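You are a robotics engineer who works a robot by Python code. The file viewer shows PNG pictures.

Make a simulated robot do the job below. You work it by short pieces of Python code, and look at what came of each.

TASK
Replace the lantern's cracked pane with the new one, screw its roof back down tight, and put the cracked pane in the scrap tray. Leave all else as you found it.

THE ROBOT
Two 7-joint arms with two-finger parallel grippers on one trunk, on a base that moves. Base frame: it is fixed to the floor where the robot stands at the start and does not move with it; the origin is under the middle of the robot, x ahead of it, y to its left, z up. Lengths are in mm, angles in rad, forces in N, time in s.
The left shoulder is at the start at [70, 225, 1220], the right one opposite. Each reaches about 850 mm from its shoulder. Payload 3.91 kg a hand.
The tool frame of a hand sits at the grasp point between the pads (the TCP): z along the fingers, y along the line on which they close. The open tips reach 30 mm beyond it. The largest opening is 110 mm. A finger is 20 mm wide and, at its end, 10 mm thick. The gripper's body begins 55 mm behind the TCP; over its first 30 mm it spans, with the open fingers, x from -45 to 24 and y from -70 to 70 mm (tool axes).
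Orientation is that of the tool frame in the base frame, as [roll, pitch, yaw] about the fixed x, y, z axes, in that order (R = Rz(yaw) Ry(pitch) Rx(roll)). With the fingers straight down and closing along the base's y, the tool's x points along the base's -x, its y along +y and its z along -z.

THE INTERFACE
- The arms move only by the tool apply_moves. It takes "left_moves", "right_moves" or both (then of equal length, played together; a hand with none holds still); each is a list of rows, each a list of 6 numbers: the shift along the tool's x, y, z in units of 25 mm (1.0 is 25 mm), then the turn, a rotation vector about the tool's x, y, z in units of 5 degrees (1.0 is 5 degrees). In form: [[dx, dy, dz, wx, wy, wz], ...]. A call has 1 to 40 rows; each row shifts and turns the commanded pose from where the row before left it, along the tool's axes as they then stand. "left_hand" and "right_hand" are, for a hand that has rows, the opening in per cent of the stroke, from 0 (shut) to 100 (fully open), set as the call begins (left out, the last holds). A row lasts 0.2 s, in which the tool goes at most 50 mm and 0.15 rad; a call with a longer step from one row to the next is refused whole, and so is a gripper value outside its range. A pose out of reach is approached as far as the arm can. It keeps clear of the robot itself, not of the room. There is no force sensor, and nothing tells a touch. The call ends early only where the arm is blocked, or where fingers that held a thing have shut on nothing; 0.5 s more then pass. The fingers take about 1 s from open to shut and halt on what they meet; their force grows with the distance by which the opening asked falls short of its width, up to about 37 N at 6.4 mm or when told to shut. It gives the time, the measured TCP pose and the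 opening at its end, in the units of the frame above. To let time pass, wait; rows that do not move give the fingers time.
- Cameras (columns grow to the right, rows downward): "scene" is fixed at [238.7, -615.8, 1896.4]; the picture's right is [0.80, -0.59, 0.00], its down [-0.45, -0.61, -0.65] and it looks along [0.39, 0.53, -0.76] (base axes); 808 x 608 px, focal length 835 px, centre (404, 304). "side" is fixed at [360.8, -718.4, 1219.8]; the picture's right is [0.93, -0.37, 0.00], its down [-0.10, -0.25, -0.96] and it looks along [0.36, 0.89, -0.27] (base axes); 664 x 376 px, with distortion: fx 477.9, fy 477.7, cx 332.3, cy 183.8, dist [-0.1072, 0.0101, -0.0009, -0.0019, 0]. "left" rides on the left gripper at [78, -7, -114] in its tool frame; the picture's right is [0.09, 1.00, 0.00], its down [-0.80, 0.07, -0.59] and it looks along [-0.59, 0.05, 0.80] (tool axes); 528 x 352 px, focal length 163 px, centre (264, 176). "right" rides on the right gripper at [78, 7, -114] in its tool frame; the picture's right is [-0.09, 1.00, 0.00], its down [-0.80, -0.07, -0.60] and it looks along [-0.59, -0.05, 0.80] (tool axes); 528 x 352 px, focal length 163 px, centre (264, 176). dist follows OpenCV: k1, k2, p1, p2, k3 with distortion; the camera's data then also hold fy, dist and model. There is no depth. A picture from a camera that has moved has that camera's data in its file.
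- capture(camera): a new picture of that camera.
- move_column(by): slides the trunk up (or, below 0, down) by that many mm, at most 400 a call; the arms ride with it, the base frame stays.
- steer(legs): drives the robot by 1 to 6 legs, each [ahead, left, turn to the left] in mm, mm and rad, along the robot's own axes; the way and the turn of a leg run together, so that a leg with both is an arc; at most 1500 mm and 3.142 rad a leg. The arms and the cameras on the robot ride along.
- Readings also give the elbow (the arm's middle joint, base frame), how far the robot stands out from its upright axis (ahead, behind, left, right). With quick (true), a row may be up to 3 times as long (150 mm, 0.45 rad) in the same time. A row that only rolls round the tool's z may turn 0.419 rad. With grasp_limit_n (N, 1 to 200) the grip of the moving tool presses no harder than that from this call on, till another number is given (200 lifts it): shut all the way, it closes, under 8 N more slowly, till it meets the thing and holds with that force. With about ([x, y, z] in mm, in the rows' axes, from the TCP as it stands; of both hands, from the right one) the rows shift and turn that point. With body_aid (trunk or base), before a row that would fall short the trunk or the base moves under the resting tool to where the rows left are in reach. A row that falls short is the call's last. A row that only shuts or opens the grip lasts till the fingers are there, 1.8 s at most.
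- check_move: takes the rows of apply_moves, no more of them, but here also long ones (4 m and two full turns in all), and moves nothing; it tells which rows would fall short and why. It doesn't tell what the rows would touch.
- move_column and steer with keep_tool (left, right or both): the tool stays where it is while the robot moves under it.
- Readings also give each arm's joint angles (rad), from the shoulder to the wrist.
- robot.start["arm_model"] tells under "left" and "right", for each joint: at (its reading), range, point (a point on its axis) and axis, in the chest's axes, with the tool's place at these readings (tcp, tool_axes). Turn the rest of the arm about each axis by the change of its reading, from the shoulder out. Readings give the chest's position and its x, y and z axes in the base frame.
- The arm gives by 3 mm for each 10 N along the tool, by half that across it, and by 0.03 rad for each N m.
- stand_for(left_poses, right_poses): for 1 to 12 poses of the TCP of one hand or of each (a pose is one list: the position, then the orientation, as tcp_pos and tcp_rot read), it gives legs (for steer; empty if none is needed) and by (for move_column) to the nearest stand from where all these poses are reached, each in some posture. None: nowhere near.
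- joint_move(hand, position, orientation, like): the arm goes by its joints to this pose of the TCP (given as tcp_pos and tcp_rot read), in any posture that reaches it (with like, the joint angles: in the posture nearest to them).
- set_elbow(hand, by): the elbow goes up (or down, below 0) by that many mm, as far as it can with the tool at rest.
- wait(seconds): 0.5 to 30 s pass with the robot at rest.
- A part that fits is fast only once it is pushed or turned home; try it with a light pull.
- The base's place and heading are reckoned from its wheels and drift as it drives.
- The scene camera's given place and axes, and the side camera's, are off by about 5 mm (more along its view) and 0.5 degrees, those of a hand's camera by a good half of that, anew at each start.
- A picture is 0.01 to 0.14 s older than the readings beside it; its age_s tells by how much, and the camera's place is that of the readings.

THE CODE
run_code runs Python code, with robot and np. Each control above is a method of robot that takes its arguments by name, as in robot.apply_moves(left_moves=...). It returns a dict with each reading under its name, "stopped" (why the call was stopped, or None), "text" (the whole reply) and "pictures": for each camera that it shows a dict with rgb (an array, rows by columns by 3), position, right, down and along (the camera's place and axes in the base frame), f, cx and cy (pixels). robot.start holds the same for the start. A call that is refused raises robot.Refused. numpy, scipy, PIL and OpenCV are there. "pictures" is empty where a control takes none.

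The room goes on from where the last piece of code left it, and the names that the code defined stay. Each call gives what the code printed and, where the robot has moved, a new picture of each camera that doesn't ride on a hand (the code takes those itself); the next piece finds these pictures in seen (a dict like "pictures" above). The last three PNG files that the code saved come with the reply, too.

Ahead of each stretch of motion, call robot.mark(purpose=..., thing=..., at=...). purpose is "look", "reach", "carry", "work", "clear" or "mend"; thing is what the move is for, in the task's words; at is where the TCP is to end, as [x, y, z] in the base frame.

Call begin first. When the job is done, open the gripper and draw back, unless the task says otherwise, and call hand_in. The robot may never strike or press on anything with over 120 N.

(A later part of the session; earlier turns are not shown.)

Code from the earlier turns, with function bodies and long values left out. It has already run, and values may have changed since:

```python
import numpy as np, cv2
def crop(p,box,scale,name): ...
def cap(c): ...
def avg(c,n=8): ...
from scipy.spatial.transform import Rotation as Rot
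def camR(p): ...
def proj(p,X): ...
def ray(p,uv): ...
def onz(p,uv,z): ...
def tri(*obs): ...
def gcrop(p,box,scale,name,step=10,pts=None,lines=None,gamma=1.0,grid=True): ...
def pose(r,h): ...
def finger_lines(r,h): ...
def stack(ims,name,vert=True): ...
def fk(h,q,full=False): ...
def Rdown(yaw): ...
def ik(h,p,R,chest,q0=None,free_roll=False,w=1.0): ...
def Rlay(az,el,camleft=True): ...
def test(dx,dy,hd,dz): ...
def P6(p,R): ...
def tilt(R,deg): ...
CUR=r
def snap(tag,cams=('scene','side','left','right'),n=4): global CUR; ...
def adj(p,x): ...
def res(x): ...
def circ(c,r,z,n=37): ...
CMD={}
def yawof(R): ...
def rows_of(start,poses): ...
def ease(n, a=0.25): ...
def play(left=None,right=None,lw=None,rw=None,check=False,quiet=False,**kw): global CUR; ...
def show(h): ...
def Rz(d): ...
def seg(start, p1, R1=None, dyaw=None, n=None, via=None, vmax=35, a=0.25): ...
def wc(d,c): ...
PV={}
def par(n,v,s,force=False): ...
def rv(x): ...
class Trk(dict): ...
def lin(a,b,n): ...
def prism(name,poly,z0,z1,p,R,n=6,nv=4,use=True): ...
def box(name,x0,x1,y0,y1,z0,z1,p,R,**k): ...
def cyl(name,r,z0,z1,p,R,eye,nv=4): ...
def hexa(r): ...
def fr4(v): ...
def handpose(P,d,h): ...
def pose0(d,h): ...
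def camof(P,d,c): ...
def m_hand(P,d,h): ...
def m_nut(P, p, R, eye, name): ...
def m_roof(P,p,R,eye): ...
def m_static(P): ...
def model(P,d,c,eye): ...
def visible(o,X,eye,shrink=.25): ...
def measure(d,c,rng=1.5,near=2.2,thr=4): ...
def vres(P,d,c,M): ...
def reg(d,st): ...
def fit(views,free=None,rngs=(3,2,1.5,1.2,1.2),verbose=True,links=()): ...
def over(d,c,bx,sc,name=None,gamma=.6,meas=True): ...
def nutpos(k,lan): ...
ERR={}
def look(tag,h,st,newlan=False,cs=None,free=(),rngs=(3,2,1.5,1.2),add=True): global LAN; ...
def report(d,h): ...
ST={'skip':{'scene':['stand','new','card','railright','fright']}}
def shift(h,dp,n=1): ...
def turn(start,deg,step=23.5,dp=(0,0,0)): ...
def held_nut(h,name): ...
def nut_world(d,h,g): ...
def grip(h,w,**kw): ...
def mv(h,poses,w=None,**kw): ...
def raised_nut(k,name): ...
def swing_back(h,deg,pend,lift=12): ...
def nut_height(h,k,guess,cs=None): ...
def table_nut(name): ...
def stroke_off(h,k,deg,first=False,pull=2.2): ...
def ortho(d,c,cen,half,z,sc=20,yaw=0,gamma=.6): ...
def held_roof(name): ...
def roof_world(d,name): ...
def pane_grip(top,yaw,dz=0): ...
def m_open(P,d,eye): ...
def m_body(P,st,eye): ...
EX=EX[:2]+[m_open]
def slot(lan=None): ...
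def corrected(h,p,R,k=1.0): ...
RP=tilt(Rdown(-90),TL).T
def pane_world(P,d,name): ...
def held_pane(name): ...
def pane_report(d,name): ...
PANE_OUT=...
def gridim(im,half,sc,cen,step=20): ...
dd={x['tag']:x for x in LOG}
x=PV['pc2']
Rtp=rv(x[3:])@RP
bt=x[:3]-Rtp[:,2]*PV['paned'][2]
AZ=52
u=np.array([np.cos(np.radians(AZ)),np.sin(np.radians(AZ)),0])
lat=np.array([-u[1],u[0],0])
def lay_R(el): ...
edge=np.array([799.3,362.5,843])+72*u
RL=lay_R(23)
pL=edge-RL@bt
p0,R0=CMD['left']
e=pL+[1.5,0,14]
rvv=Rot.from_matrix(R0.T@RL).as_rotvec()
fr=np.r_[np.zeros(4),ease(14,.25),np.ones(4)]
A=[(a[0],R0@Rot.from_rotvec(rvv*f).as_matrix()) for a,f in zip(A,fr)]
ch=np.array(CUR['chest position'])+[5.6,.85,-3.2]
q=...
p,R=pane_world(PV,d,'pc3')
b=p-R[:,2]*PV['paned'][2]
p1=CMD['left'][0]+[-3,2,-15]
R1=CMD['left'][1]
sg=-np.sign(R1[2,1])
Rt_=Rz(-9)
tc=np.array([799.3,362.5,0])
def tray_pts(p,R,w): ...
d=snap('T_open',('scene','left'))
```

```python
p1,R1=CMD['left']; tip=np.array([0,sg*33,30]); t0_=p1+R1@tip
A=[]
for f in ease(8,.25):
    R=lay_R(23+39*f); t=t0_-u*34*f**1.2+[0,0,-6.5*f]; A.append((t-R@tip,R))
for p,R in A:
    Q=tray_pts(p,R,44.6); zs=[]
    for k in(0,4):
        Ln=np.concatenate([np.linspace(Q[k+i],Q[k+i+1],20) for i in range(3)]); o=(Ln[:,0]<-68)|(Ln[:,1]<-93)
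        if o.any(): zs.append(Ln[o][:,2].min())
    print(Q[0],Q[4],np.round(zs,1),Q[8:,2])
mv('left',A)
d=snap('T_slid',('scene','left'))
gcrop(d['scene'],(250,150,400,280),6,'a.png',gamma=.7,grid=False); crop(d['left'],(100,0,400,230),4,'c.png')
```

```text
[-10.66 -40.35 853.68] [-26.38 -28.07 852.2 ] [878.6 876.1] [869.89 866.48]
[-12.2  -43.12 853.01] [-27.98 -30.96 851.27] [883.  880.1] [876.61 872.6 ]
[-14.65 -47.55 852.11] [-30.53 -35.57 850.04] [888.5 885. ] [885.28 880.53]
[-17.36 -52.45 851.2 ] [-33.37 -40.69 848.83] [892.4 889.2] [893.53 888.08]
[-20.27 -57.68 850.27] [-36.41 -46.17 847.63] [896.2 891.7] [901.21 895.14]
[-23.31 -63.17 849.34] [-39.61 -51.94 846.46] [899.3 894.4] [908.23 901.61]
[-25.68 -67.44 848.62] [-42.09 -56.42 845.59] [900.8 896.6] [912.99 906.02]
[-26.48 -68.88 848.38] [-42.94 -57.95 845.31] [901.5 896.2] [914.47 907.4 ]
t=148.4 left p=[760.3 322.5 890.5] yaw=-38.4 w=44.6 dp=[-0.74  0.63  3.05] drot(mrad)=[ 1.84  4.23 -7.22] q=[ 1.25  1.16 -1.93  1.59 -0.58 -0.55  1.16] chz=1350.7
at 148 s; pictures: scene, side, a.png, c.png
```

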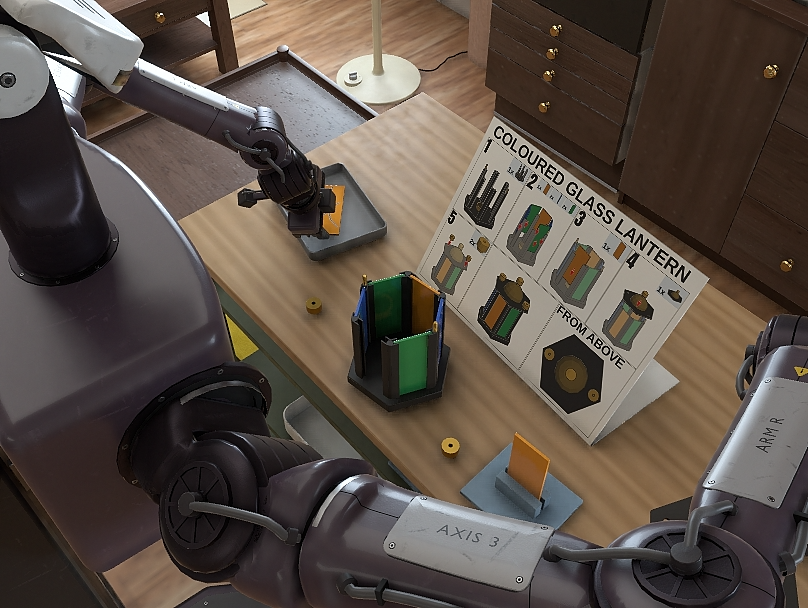

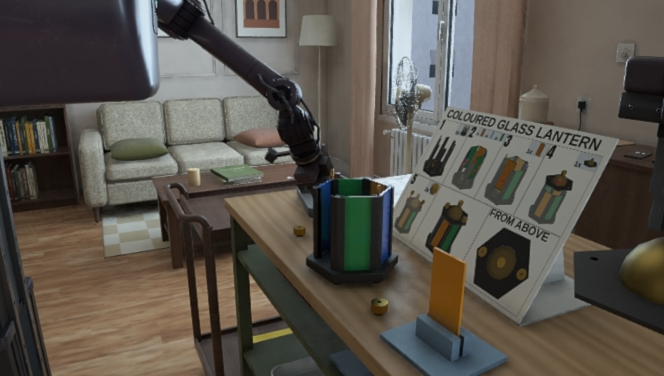

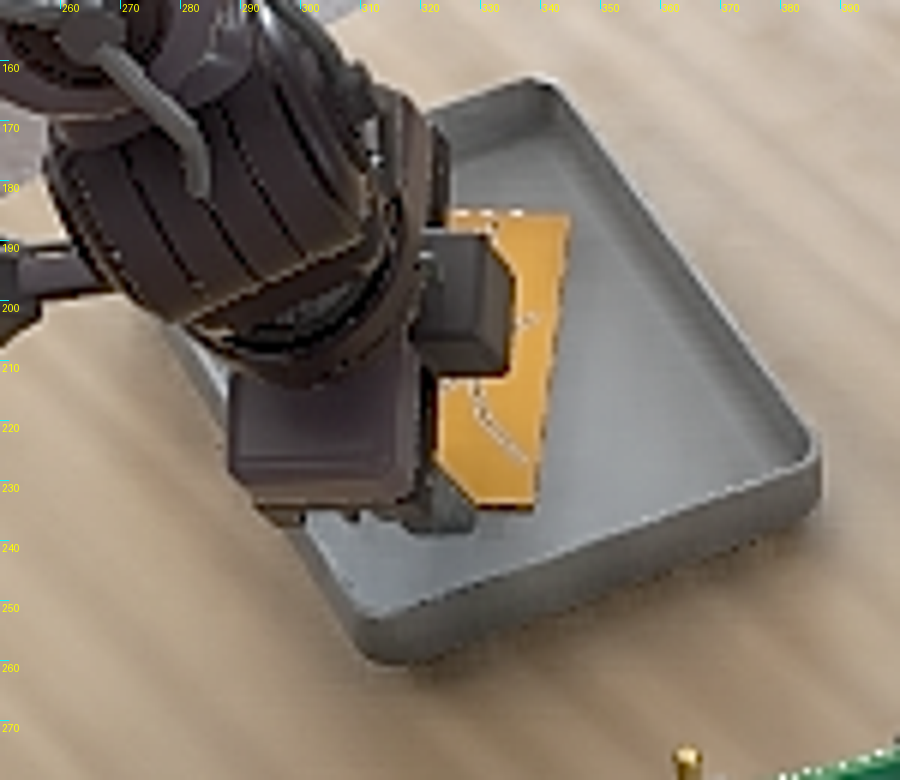

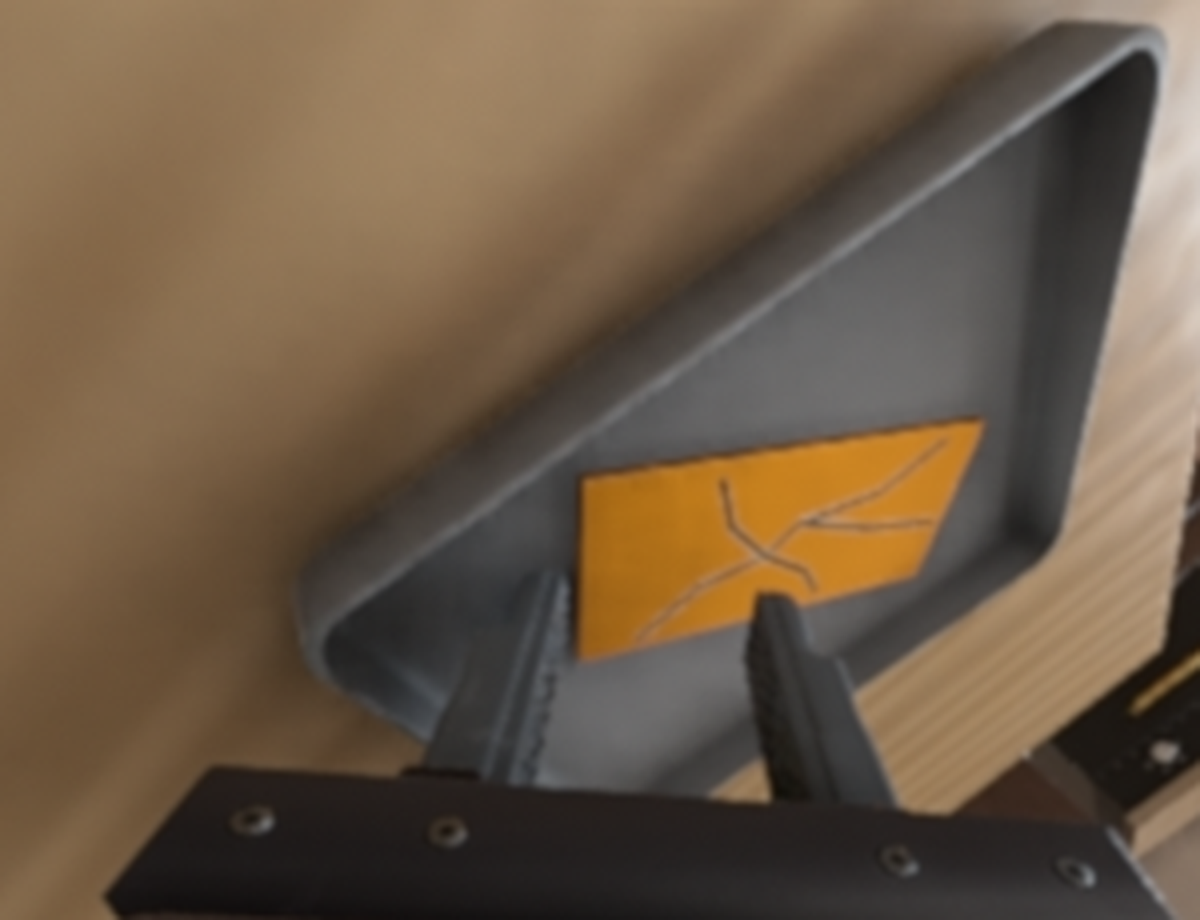

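```python
pn,Rn=pane_grip(PV['new0'][:3],PV['new0'][3])
robot.mark(purpose='reach',thing='new pane',at=pn.round().tolist())
p0=CMD['left'][0]; e=pn+[2,-.5,42]
A=seg(CMD['left'],e,Rn,via=[p0+[-15,-15,230],[700,50,1150],e+[0,10,110]],vmax=42,a=.22)
print(len(A),np.array([a[0] for a in A])[::2].round())
r=play(left=A,check=True)
if 'every row' in r['text'] and min(a[0][2] for a in A if -110<a[0][1]<120)>1065:
    mv('left',A,w=26)
    ST['skip']={'scene':['stand']}
    d=look('N_hover','left',dict(ST,extra=EX),free=['new0']); print(PV['new0'])
    over(d,'scene',(460,330,600,520),5,'a.png'); over(d,'side',(390,150,520,340),5,'b.png'); over(d,'left',(200,70,340,205),7,'c.png')
```

```text
23 [[ 761.  322.  892.]
 [ 758.  317.  924.]
 [ 751.  293.  985.]
 [ 741.  238. 1045.]
 [ 730.  166. 1084.]
 [ 721.   86. 1106.]
 [ 714.    4. 1115.]
 [ 709.  -79. 1114.]
 [ 706. -161. 1102.]
 [ 704. -234. 1074.]
 [ 704. -267. 1038.]
 [ 704. -271. 1022.]]
every row is in reach
t=153.4 left p=[ 698.3 -272.5 1024. ] yaw=-81.7 w=26.5 dp=[-5.97 -1.33  1.6 ] drot(mrad)=[ 1.74 -1.33 -0.38] q=[ 1.67 -0.21 -1.93  1.25 -1.06  0.19  1.66] chz=1349.4
N_hover/scene:396:0.25 N_hover/side:462:0.17 N_hover/left:157:0.23
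 fit left: p=[ 699.01 -273.82 1022.87] grip point=[ 699.58 -277.55 1001.19] err=[-5.26 -2.66  0.47] rot=[ 2.38 -1.09 -1.38] lantern=[698.22   4.   994.    12.46]
[ 702.79 -273.73  976.14    8.27]
at 153 s; pictures: scene, side, a.png, b.png, c.png
```

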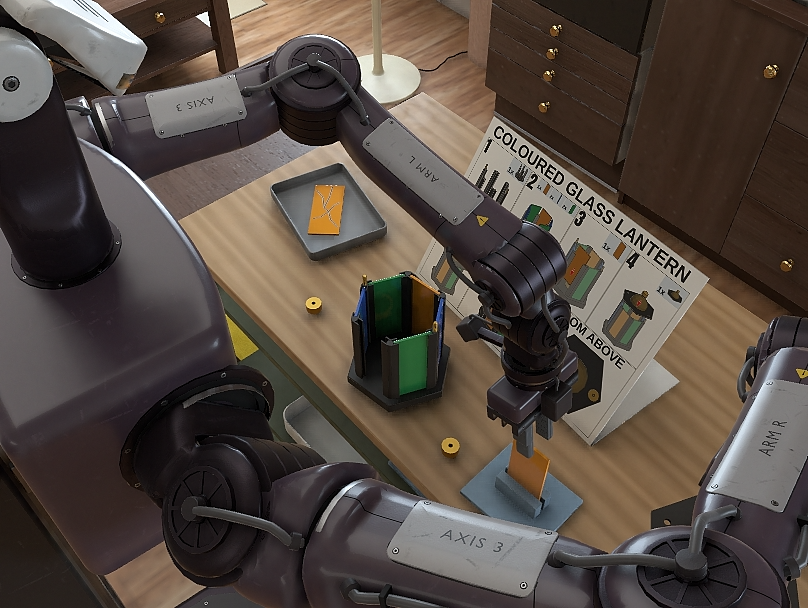

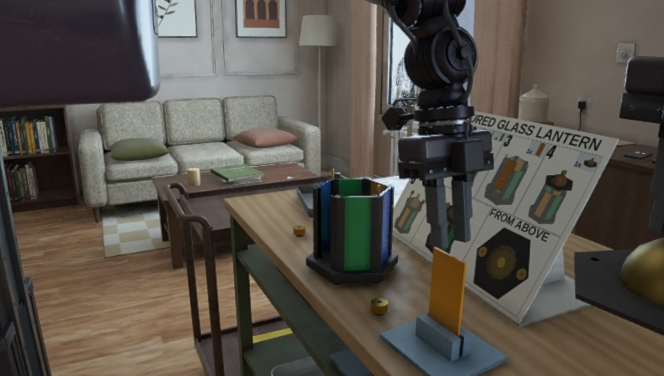

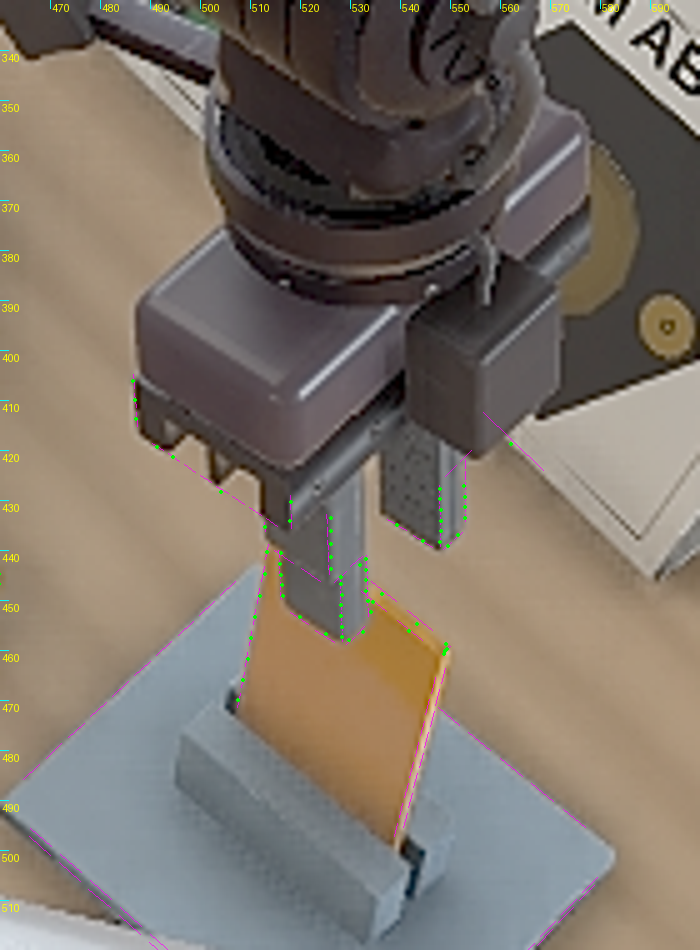

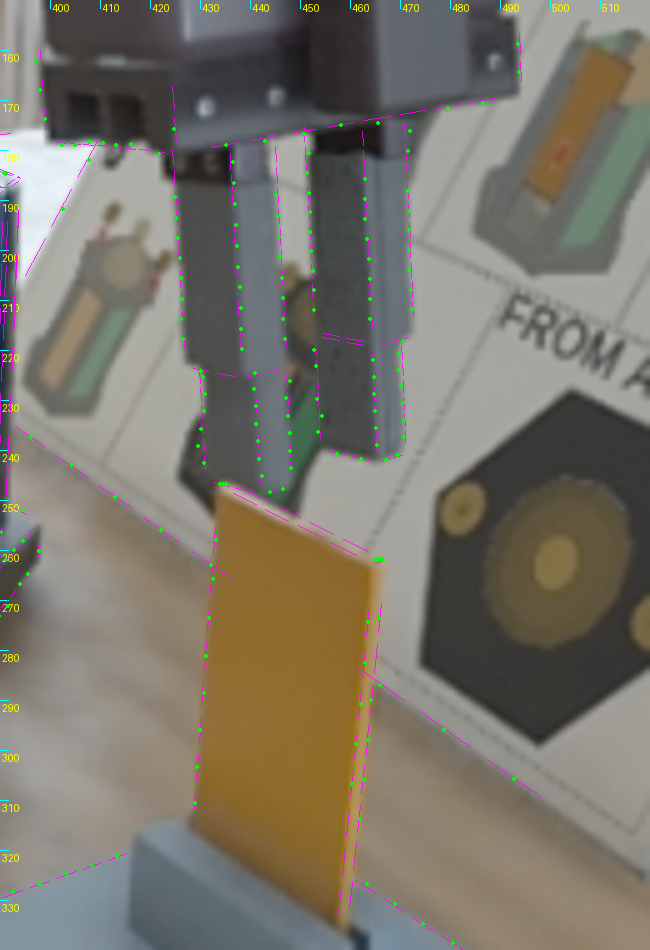

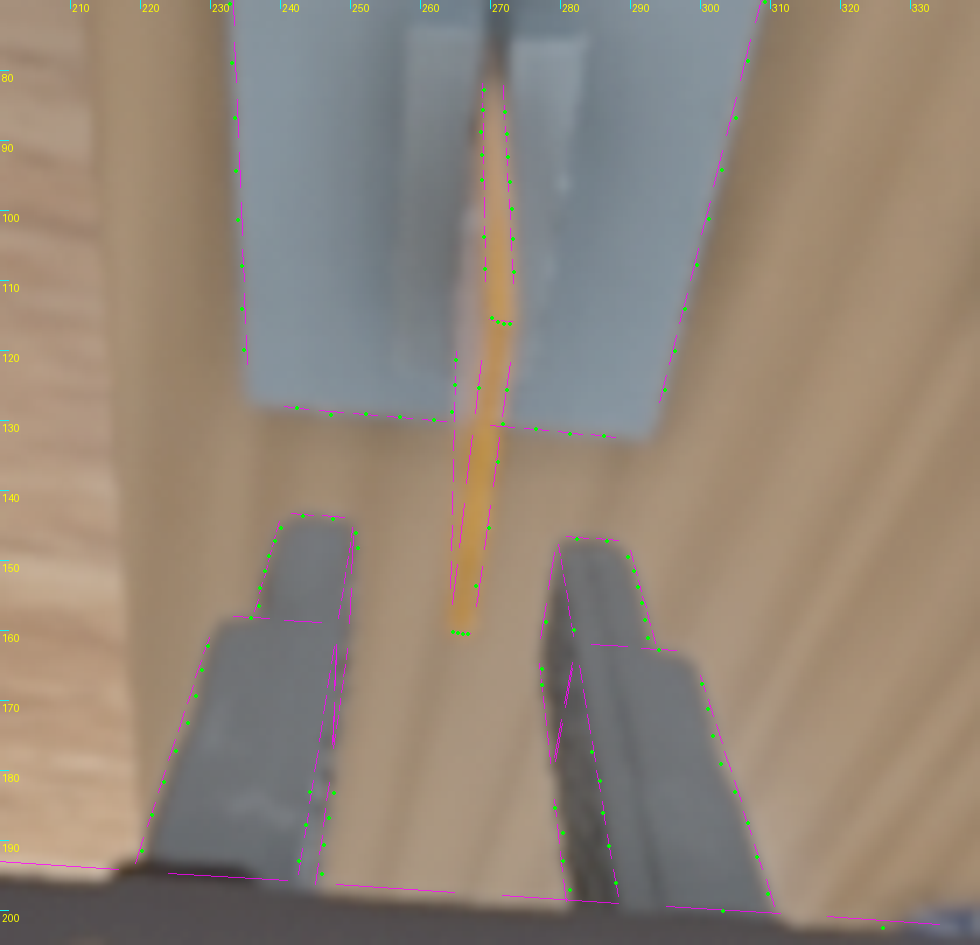

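```python
pn,Rn=pane_grip(PV['new0'][:3],PV['new0'][3]); pc_,Rc=corrected('left',pn,Rn,.7)
mv('left',seg(CMD['left'],pc_,Rc,via=[pc_+[0,0,28]],n=6),w=16)
d=look('N_at','left',dict(ST,extra=EX))
Rs=fr4(PV['new0'])[1]
p,R=handpose(PV,d,'left'); e=(pn+Rn[:,2]*17.5)-(p+R[:,2]*17.5); er=Rot.from_matrix(Rn@R.T).as_rotvec()*1e3; print('to go (pane axes)',Rs.T@e,'rot',Rs.T@er)
```

```text
t=154.9 left p=[ 703.5 -268.3  981.5] yaw=-82.3 w=15.5 dp=[-4.12 -0.23  1.1 ] drot(mrad)=[  5.08   0.3  -11.21] q=[ 1.59 -0.23 -1.99  1.18 -1.01  0.16  1.61] chz=1349.4
N_at/scene:388:0.25 N_at/side:423:0.17 N_at/left:136:0.23
 fit left: p=[ 703.51 -270.8   980.9 ] grip point=[ 704.   -274.56  959.23] err=[-4.11 -2.74  0.5 ] rot=[  2.8   -0.22 -11.57] lantern=[698.22   4.   994.    12.46]
to go (pane axes) [-1.09  0.22 -0.03] rot [-1.2  -0.38 10.6 ]
at 155 s; pictures: scene, side
```

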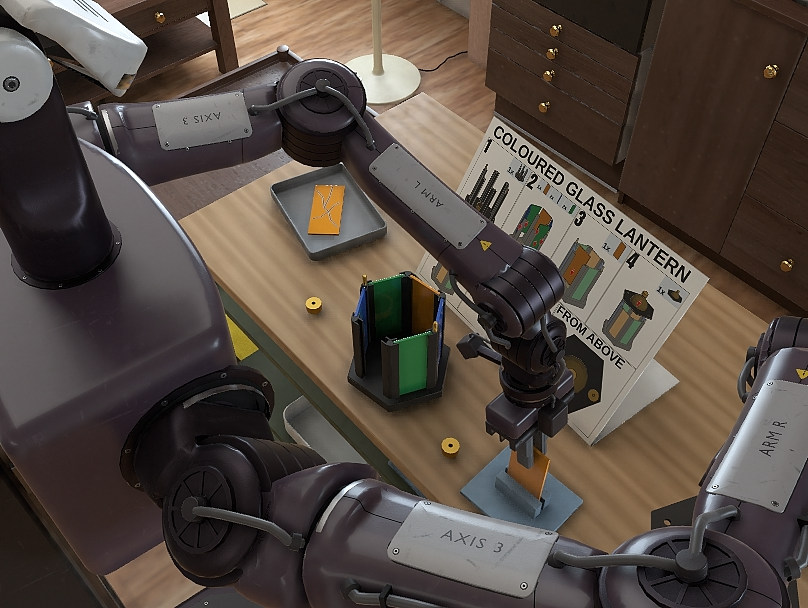

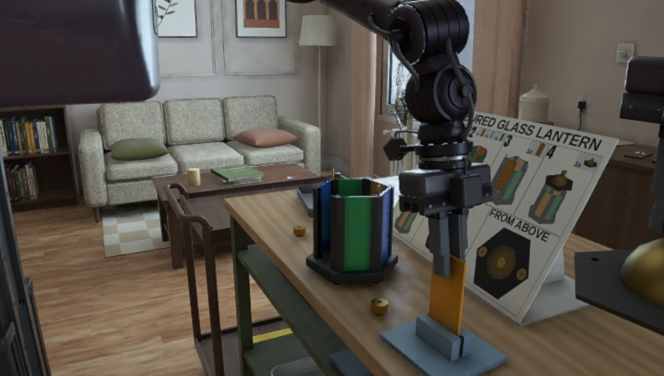

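```python
mv('left',[(CMD['left'][0]+e*.8,rv(er*.6)@CMD['left'][1])]*3,w=0)
assert 2<CUR['left_width']<6
robot.mark(purpose='carry',thing='new pane',at=[642,-5,994])
p0,R0=CMD['left']
A=[(p0+[0,0,z],R0) for z in(4,14,29,48)]
e=PANE_OUT[0]+[.3,0,0]
Bz=seg(A[-1],e,PANE_OUT[1],via=[p0+[0,0,190],[680,-170,1210],e+[0,-10,70]],n=18,a=.3)
# keep the speed of the lift: drop the ease-in
C_=np.array([A[-1][0]]+[b[0] for b in Bz]); A+=[b for i,b in enumerate(Bz) if i not in(0,1)]
print(np.array([a[0] for a in A]).round())
assert min(a[0][2] for a in A if -125<a[0][1]<-20)>1150
mv('left',A)
ST['new']=0
par('pw',PV['pc2'],[1.5,.3,1.5,5,15,5])
d=look('N_over','left',dict(ST,extra=EX+[held_pane('pw')]),free=['pw'],newlan=True); pane_report(d,'pw')
d0=dd['P_out']
stack([gcrop(x['scene'],(345,295,405,355),9,None,gamma=.6) for x in(d0,d)],'a.png',vert=False)
stack([gcrop(x['side'],(305,160,350,205),12,None,gamma=.6) for x in(d0,d)],'b.png',vert=False)
stack([gcrop(x['left'],(250,65,295,150),11,None,gamma=.6) for x in(d0,d)],'c.png',vert=False)
```

```text
t=155.6 left p=[ 702.2 -268.8  982.7] yaw=-81.9 w=3.4 dp=[-4.53 -0.79  2.32] drot(mrad)=[ 5.76  0.67 -9.57] q=[ 1.59 -0.23 -1.98  1.19 -1.01  0.16  1.62] chz=1349.4
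[[ 707. -268.  984.]
 [ 707. -268.  994.]
 [ 707. -268. 1009.]
 [ 707. -268. 1028.]
 [ 706. -267. 1054.]
 [ 706. -264. 1073.]
 [ 704. -256. 1098.]
 [ 700. -242. 1125.]
 [ 695. -223. 1147.]
 [ 689. -198. 1165.]
 [ 682. -171. 1177.]
 [ 675. -142. 1184.]
 [ 668. -112. 1186.]
 [ 661.  -83. 1185.]
 [ 654.  -53. 1178.]
 [ 649.  -31. 1167.]
 [ 646.  -16. 1155.]
 [ 644.   -9. 1143.]
 [ 644.   -6. 1135.]
 [ 644.   -5. 1132.]]
t=159.9 left p=[ 642.    -5.6 1133.7] yaw=-78.1 w=3.3 dp=[-2.14 -0.13  1.71] drot(mrad)=[ -2.72   0.25 -12.07] q=[ 2.04  0.74 -1.92  2.2  -1.17  0.24  1.68] chz=1348.6
N_over/scene:398:0.25 N_over/side:456:0.17 N_over/left:331:0.23
 fit left: p=[ 641.8    -5.97 1132.85] grip point=[ 642.55   -9.75 1111.19] err=[-2.34 -0.5   0.86] rot=[ -2.64   3.85 -11.99] lantern=[698.24   3.94 994.03  12.37]
 pane in hand [-2.29  0.23  5.52  1.5  -1.32  5.99] | top [  0.23  -0.81 139.1 ] bottom [-0.08 -1.19  9.36] rot [ -2.95   2.39 -14.48]
at 160 s; pictures: scene, side, a.png, b.png, c.png
```

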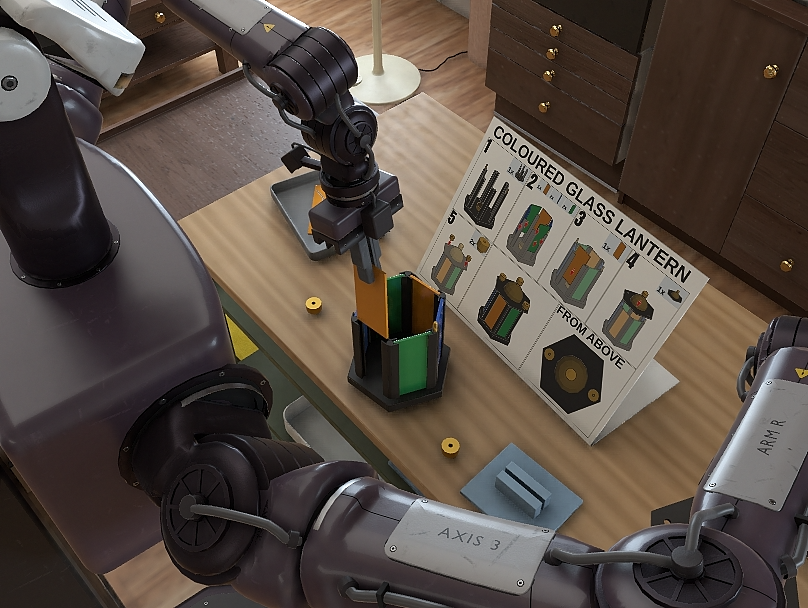

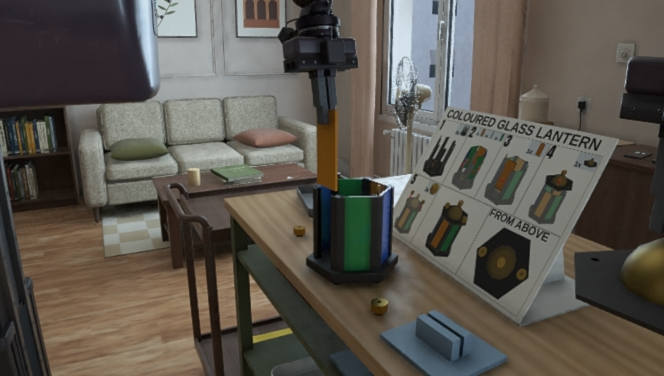

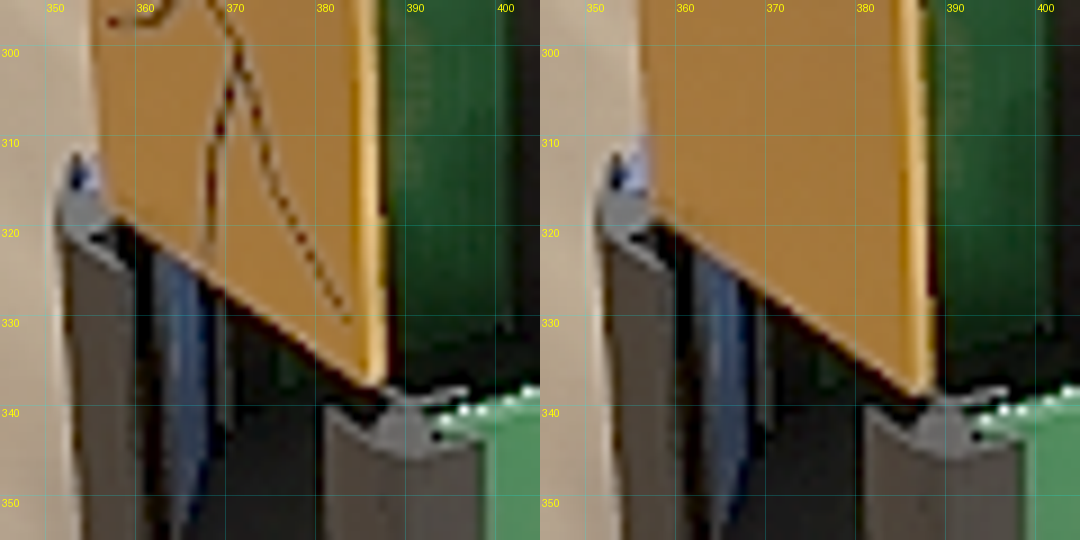

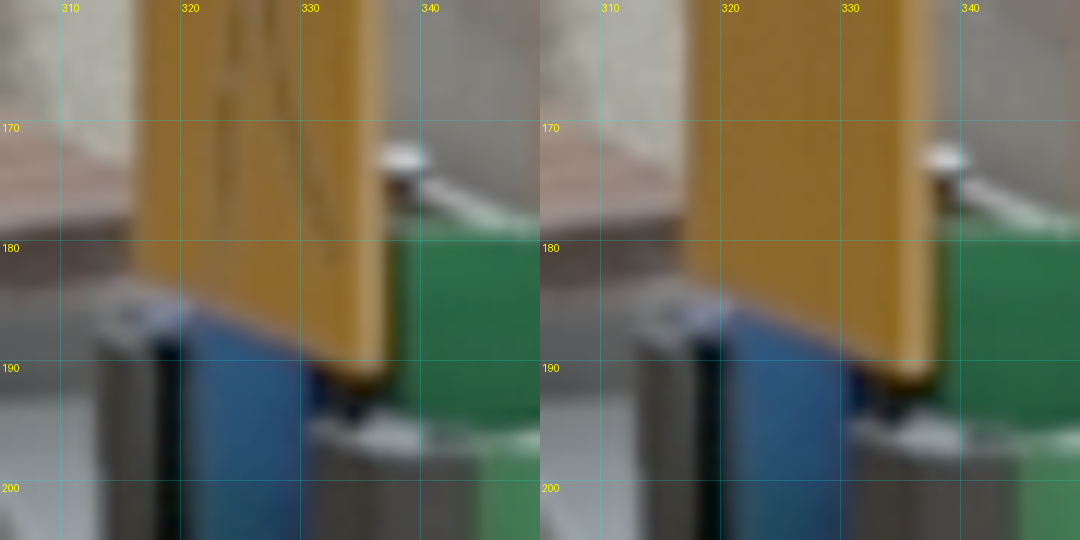

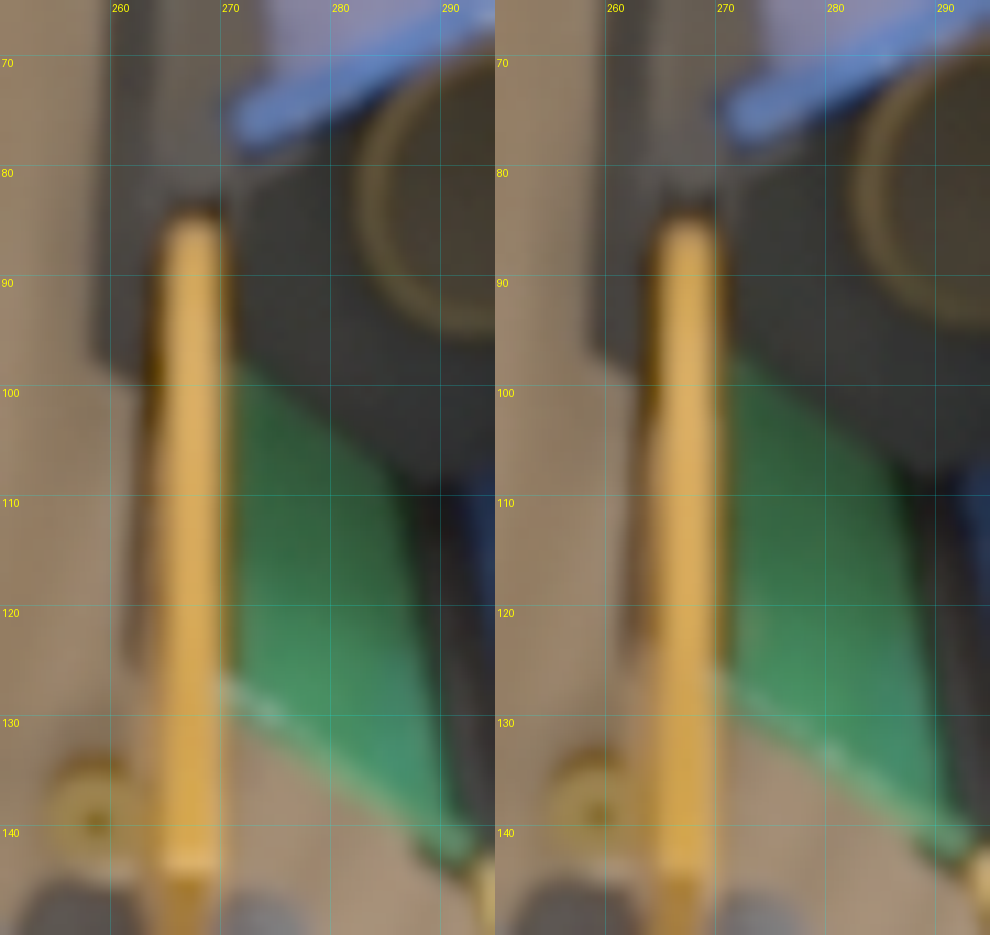

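```python
top,Rl=slot()
def nudge(h,dp,drot=(0,0,0),about=None,n=2):
    p,R=CMD[h]; Q=rv(drot); a=p if about is None else p+R@about
    return seg(CMD[h],a+Q@(p-a)+np.array(dp,float),Q@R,n=n,a=.4)
x=PV['pw']; btw=x[:3]-(rv(x[3:])@RP)[:,2]*PV['paned'][2]
mv('left',nudge('left',Rl@[0,1.15,-4.5],Rl@[2,-1.5,10],about=btw))
d=look('N_mouth','left',dict(ST,extra=EX+[held_pane('pw')]),free=['pw']); b,rr=pane_report(d,'pw')
```

```text
t=160.6 left p=[ 641.4   -4.3 1129.6] yaw=-77.6 w=3.3 dp=[-2.33  0.37  2.1 ] drot(mrad)=[ -2.51   3.84 -12.41] q=[ 2.03  0.74 -1.92  2.2  -1.17  0.23  1.69] chz=1348.6
N_mouth/scene:401:0.25 N_mouth/side:455:0.17 N_mouth/left:331:0.17
 fit left: p=[ 641.1    -4.66 1128.29] grip point=[ 641.89   -8.41 1106.63] err=[-2.63  0.01  0.79] rot=[ -3.86   4.99 -12.29] lantern=[698.24   3.94 994.03  12.37]
 pane in hand [-2.34  0.24  5.87  0.27 -2.99  1.7 ] | top [ -0.12   0.52 134.2 ] bottom [-0.35  0.06  4.45] rot [-3.52  1.78 -0.34]
at 161 s; pictures: scene, side
```

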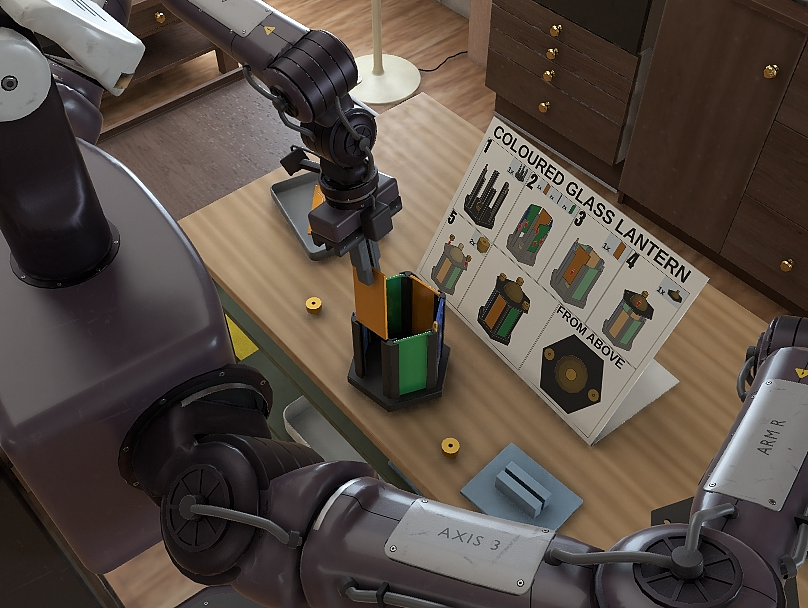

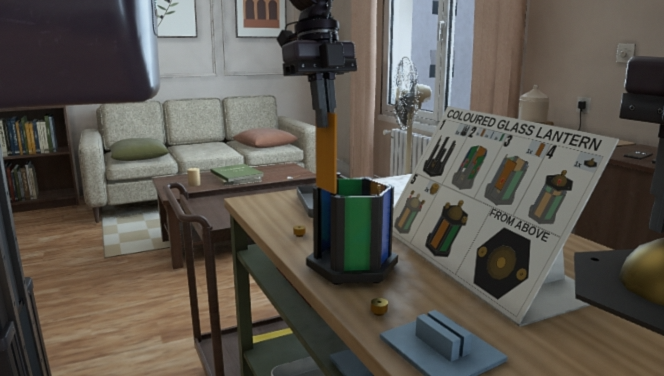

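```python
robot.mark(purpose='work',thing='slide new pane into the grooves',at=[642,-5,994])
mv('left',nudge('left',Rl@[.15,0,-7],n=3))
d=look('N_in1','left',dict(ST,extra=EX+[held_pane('pw')]),free=['pw'],newlan=True); b,rr=pane_report(d,'pw')
if b[2]<-1.5 and abs(rr[0])<12:
    mv('left',seg(CMD['left'],CMD['left'][0]+Rl@[-.3,-.4,-120],rv(Rl@[1.5,0,0])@CMD['left'][1],n=14))
    par('pw2',PV['pw'],[1,.3,1,5,10,5])
    d=look('N_in2','left',dict(ST,extra=EX+[held_pane('pw2')]),free=['pw2'],newlan=True); b,rr=pane_report(d,'pw2')
gcrop(d['scene'],(330,270,460,420),7,'a.png',gamma=.6,grid=False); gcrop(d['left'],(225,100,355,205),7,'c.png',gamma=.6,grid=False)
```

```text
t=161.6 left p=[ 641.2   -4.8 1126.8] yaw=-77.0 w=3.3 dp=[-2.67 -0.16  6.3 ] drot(mrad)=[ 3.15 -2.95 -3.04] q=[ 2.02  0.74 -1.93  2.2  -1.17  0.21  1.7 ] chz=1349.6
N_in1/scene:388:0.15 N_in1/side:457:0.17 N_in1/left:320:0.17
 fit left: p=[ 640.9    -4.66 1124.9 ] grip point=[ 641.81   -8.26 1103.22] err=[-2.98 -0.02  4.41] rot=[ 2.59  0.3  -4.94] lantern=[698.23   3.96 993.99  12.44]
 pane in hand [-2.38  0.13  5.89  1.68 -2.59  2.18] | top [ -0.37   0.59 130.83] bottom [0.   0.87 1.08] rot [ 2.14 -2.9   5.12]
at 162 s; pictures: scene, side, a.png, c.png
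```

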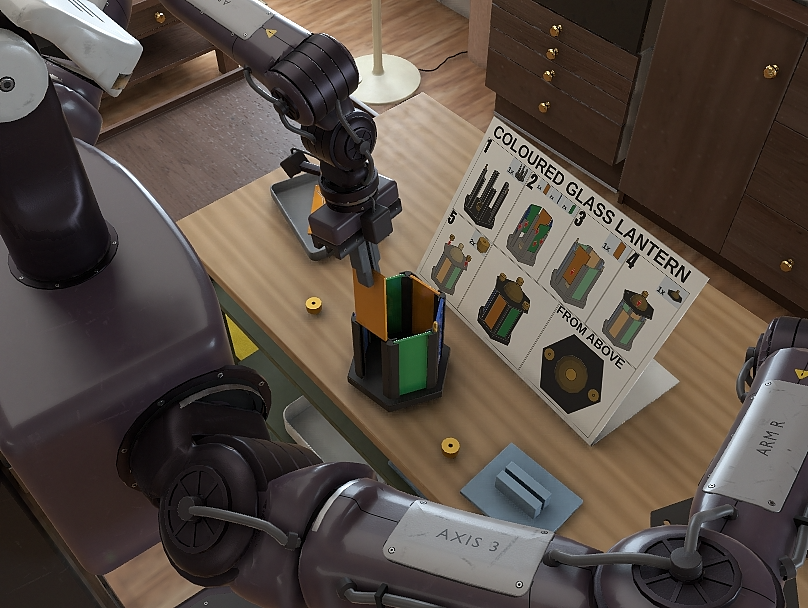

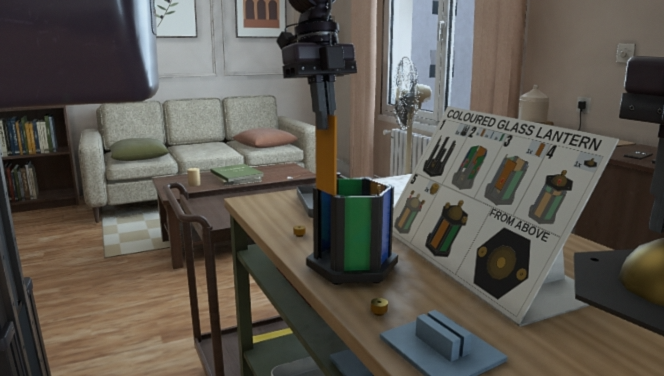

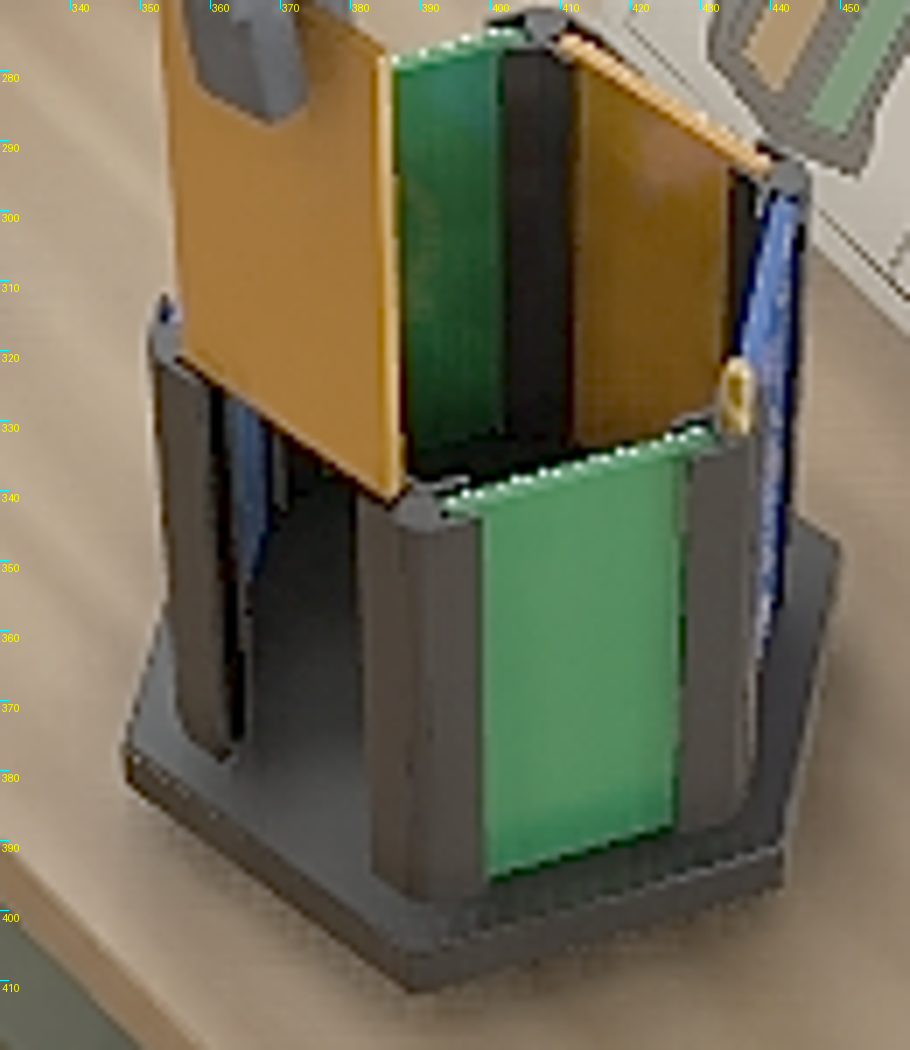

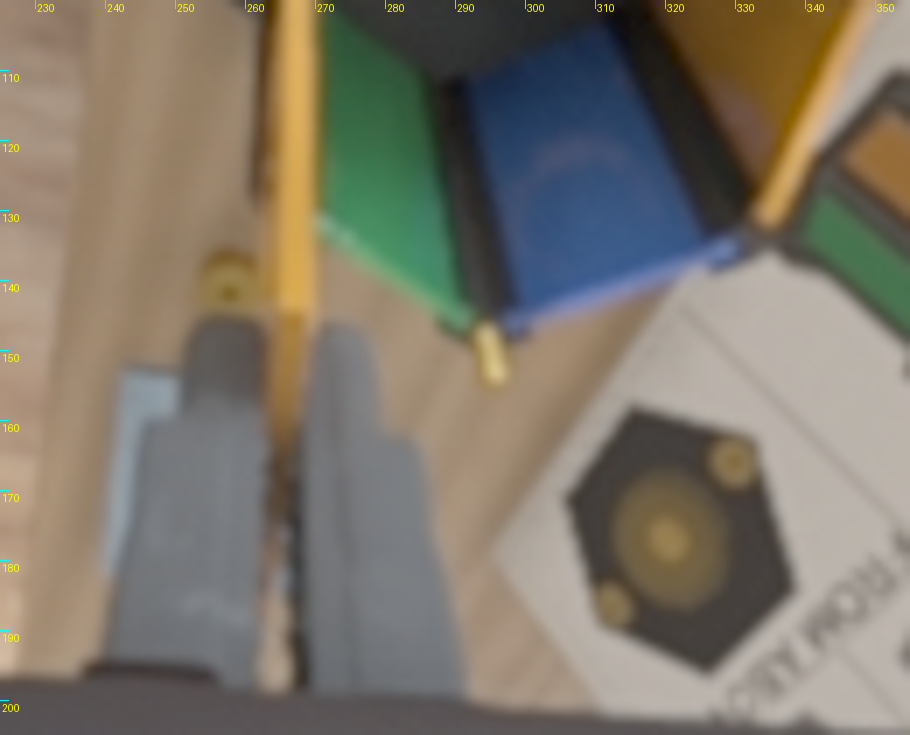

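```python
robot.mark(purpose='mend',thing='new pane caught on the left post top',at=[641,-5,1123])
x=PV['pw']; Rtp=rv(x[3:])@RP; cornerL=btw+Rtp[:,1]*27.5
mv('left',nudge('left',Rl@[0,-.6,2.9],Rl@[11,0,-3],about=cornerL,n=3))
d=look('N_in1b','left',dict(ST,extra=EX+[held_pane('pw')]),free=['pw']); b,rr=pane_report(d,'pw')
```

```text
t=162.6 left p=[ 641.9   -7.5 1125.2] yaw=-77.5 w=3.3 dp=[-2.35 -0.82  2.08] drot(mrad)=[-1.88  1.09 -8.88] q=[ 2.01  0.72 -1.92  2.19 -1.17  0.21  1.7 ] chz=1348.9
N_in1b/scene:387:0.25 N_in1b/side:445:0.17 N_in1b/left:314:0.17
 fit left: p=[ 641.52   -7.07 1123.54] grip point=[ 642.34  -10.56 1101.83] err=[-2.72 -0.39  0.42] rot=[-2.52  1.8  -8.23] lantern=[698.23   3.96 993.99  12.44]
 pane in hand [-2.18  0.14  5.56  1.72 -4.92  1.74] | top [ -0.3   -1.62 129.74] bottom [-0.26 -0.82 -0.01] rot [ 6.14 -0.31 -0.77]
at 163 s; pictures: scene, side
```

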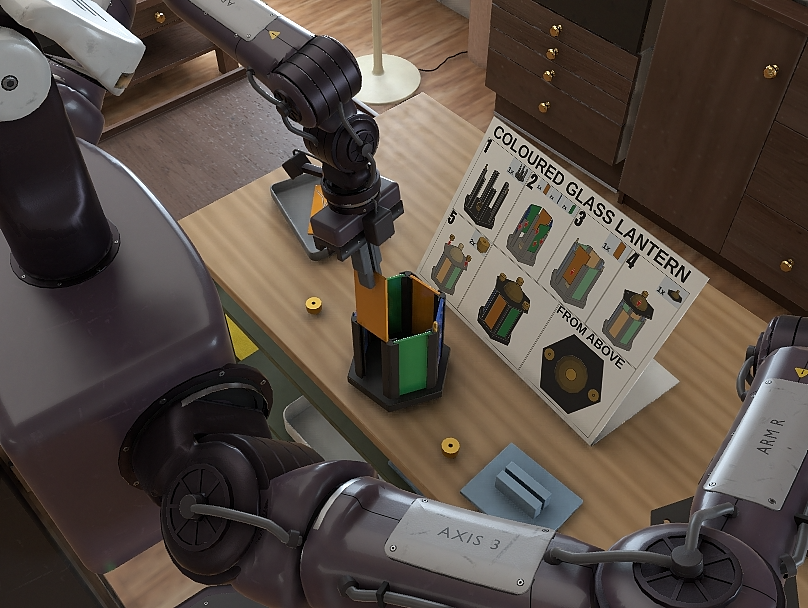

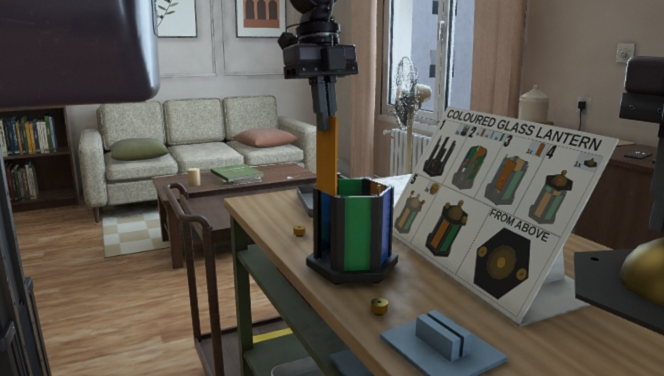

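```python
robot.mark(purpose='work',thing='slide new pane into the grooves',at=[642,-5,994])
mv('left',nudge('left',Rl@[.1,.4,-7],Rl@[-5,0,0],about=btw,n=3))
d=look('N_in1c','left',dict(ST,extra=EX+[held_pane('pw')]),free=['pw']); b,rr=pane_report(d,'pw')
if b[2]<-5.5 and abs(rr[0])<12:
    mv('left',seg(CMD['left'],CMD['left'][0]+Rl@[-.3,-.1,-116],n=14))
    par('pw2',PV['pw'],[1,.3,1,5,10,5])
    d=look('N_in2','left',dict(ST,extra=EX+[held_pane('pw2')]),free=['pw2'],newlan=True); b,rr=pane_report(d,'pw2')
gcrop(d['scene'],(330,270,460,420),7,'a.png',gamma=.6,grid=False); gcrop(d['left'],(225,100,355,205),7,'c.png',gamma=.6,grid=False)
```

```text
t=163.4 left p=[ 641.    -4.7 1118. ] yaw=-77.6 w=3.3 dp=[-3.11  0.91  1.89] drot(mrad)=[-0.89  1.26 -9.89] q=[ 2.    0.73 -1.93  2.19 -1.16  0.19  1.69] chz=1349.0
N_in1c/scene:389:0.25 N_in1c/side:442:0.17 N_in1c/left:311:0.17
 fit left: p=[ 640.99   -5.07 1116.91] grip point=[ 641.82   -8.64 1095.22] err=[-3.12  0.54  0.8 ] rot=[-1.46  1.88 -9.16] lantern=[698.23   3.96 993.99  12.44]
 pane in hand [-2.22  0.21  5.58  0.87 -0.83  2.15] | top [ -0.32   0.39 123.11] bottom [-0.15  1.2  -6.63] rot [ 6.29 -1.33 -1.93]
t=166.5 left p=[ 641.    -5.4 1002. ] yaw=-77.6 w=3.3 dp=[-2.84  0.37  1.89] drot(mrad)=[ 1.06  1.7  -9.89] q=[ 1.76  0.66 -2.1   2.08 -0.97 -0.07  1.58] chz=1348.6
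N_in2/scene:346:0.25 N_in2/side:419:0.17 N_in2/left:272:0.23
 fit left: p=[ 641.06   -5.47 1000.02] grip point=[641.88  -9.02 978.33] err=[-2.78  0.31 -0.09] rot=[-0.65  2.62 -8.53] lantern=[698.26   4.01 994.07  12.36]
 pane in hand [-3.51  0.47  6.76 -4.23  0.81  2.69] | top [-0.12 -1.6   5.18] bottom [   0.65   -0.44 -124.56] rot [ 8.88 -5.9   0.4 ]
at 167 s; pictures: scene, side, a.png, c.png
```

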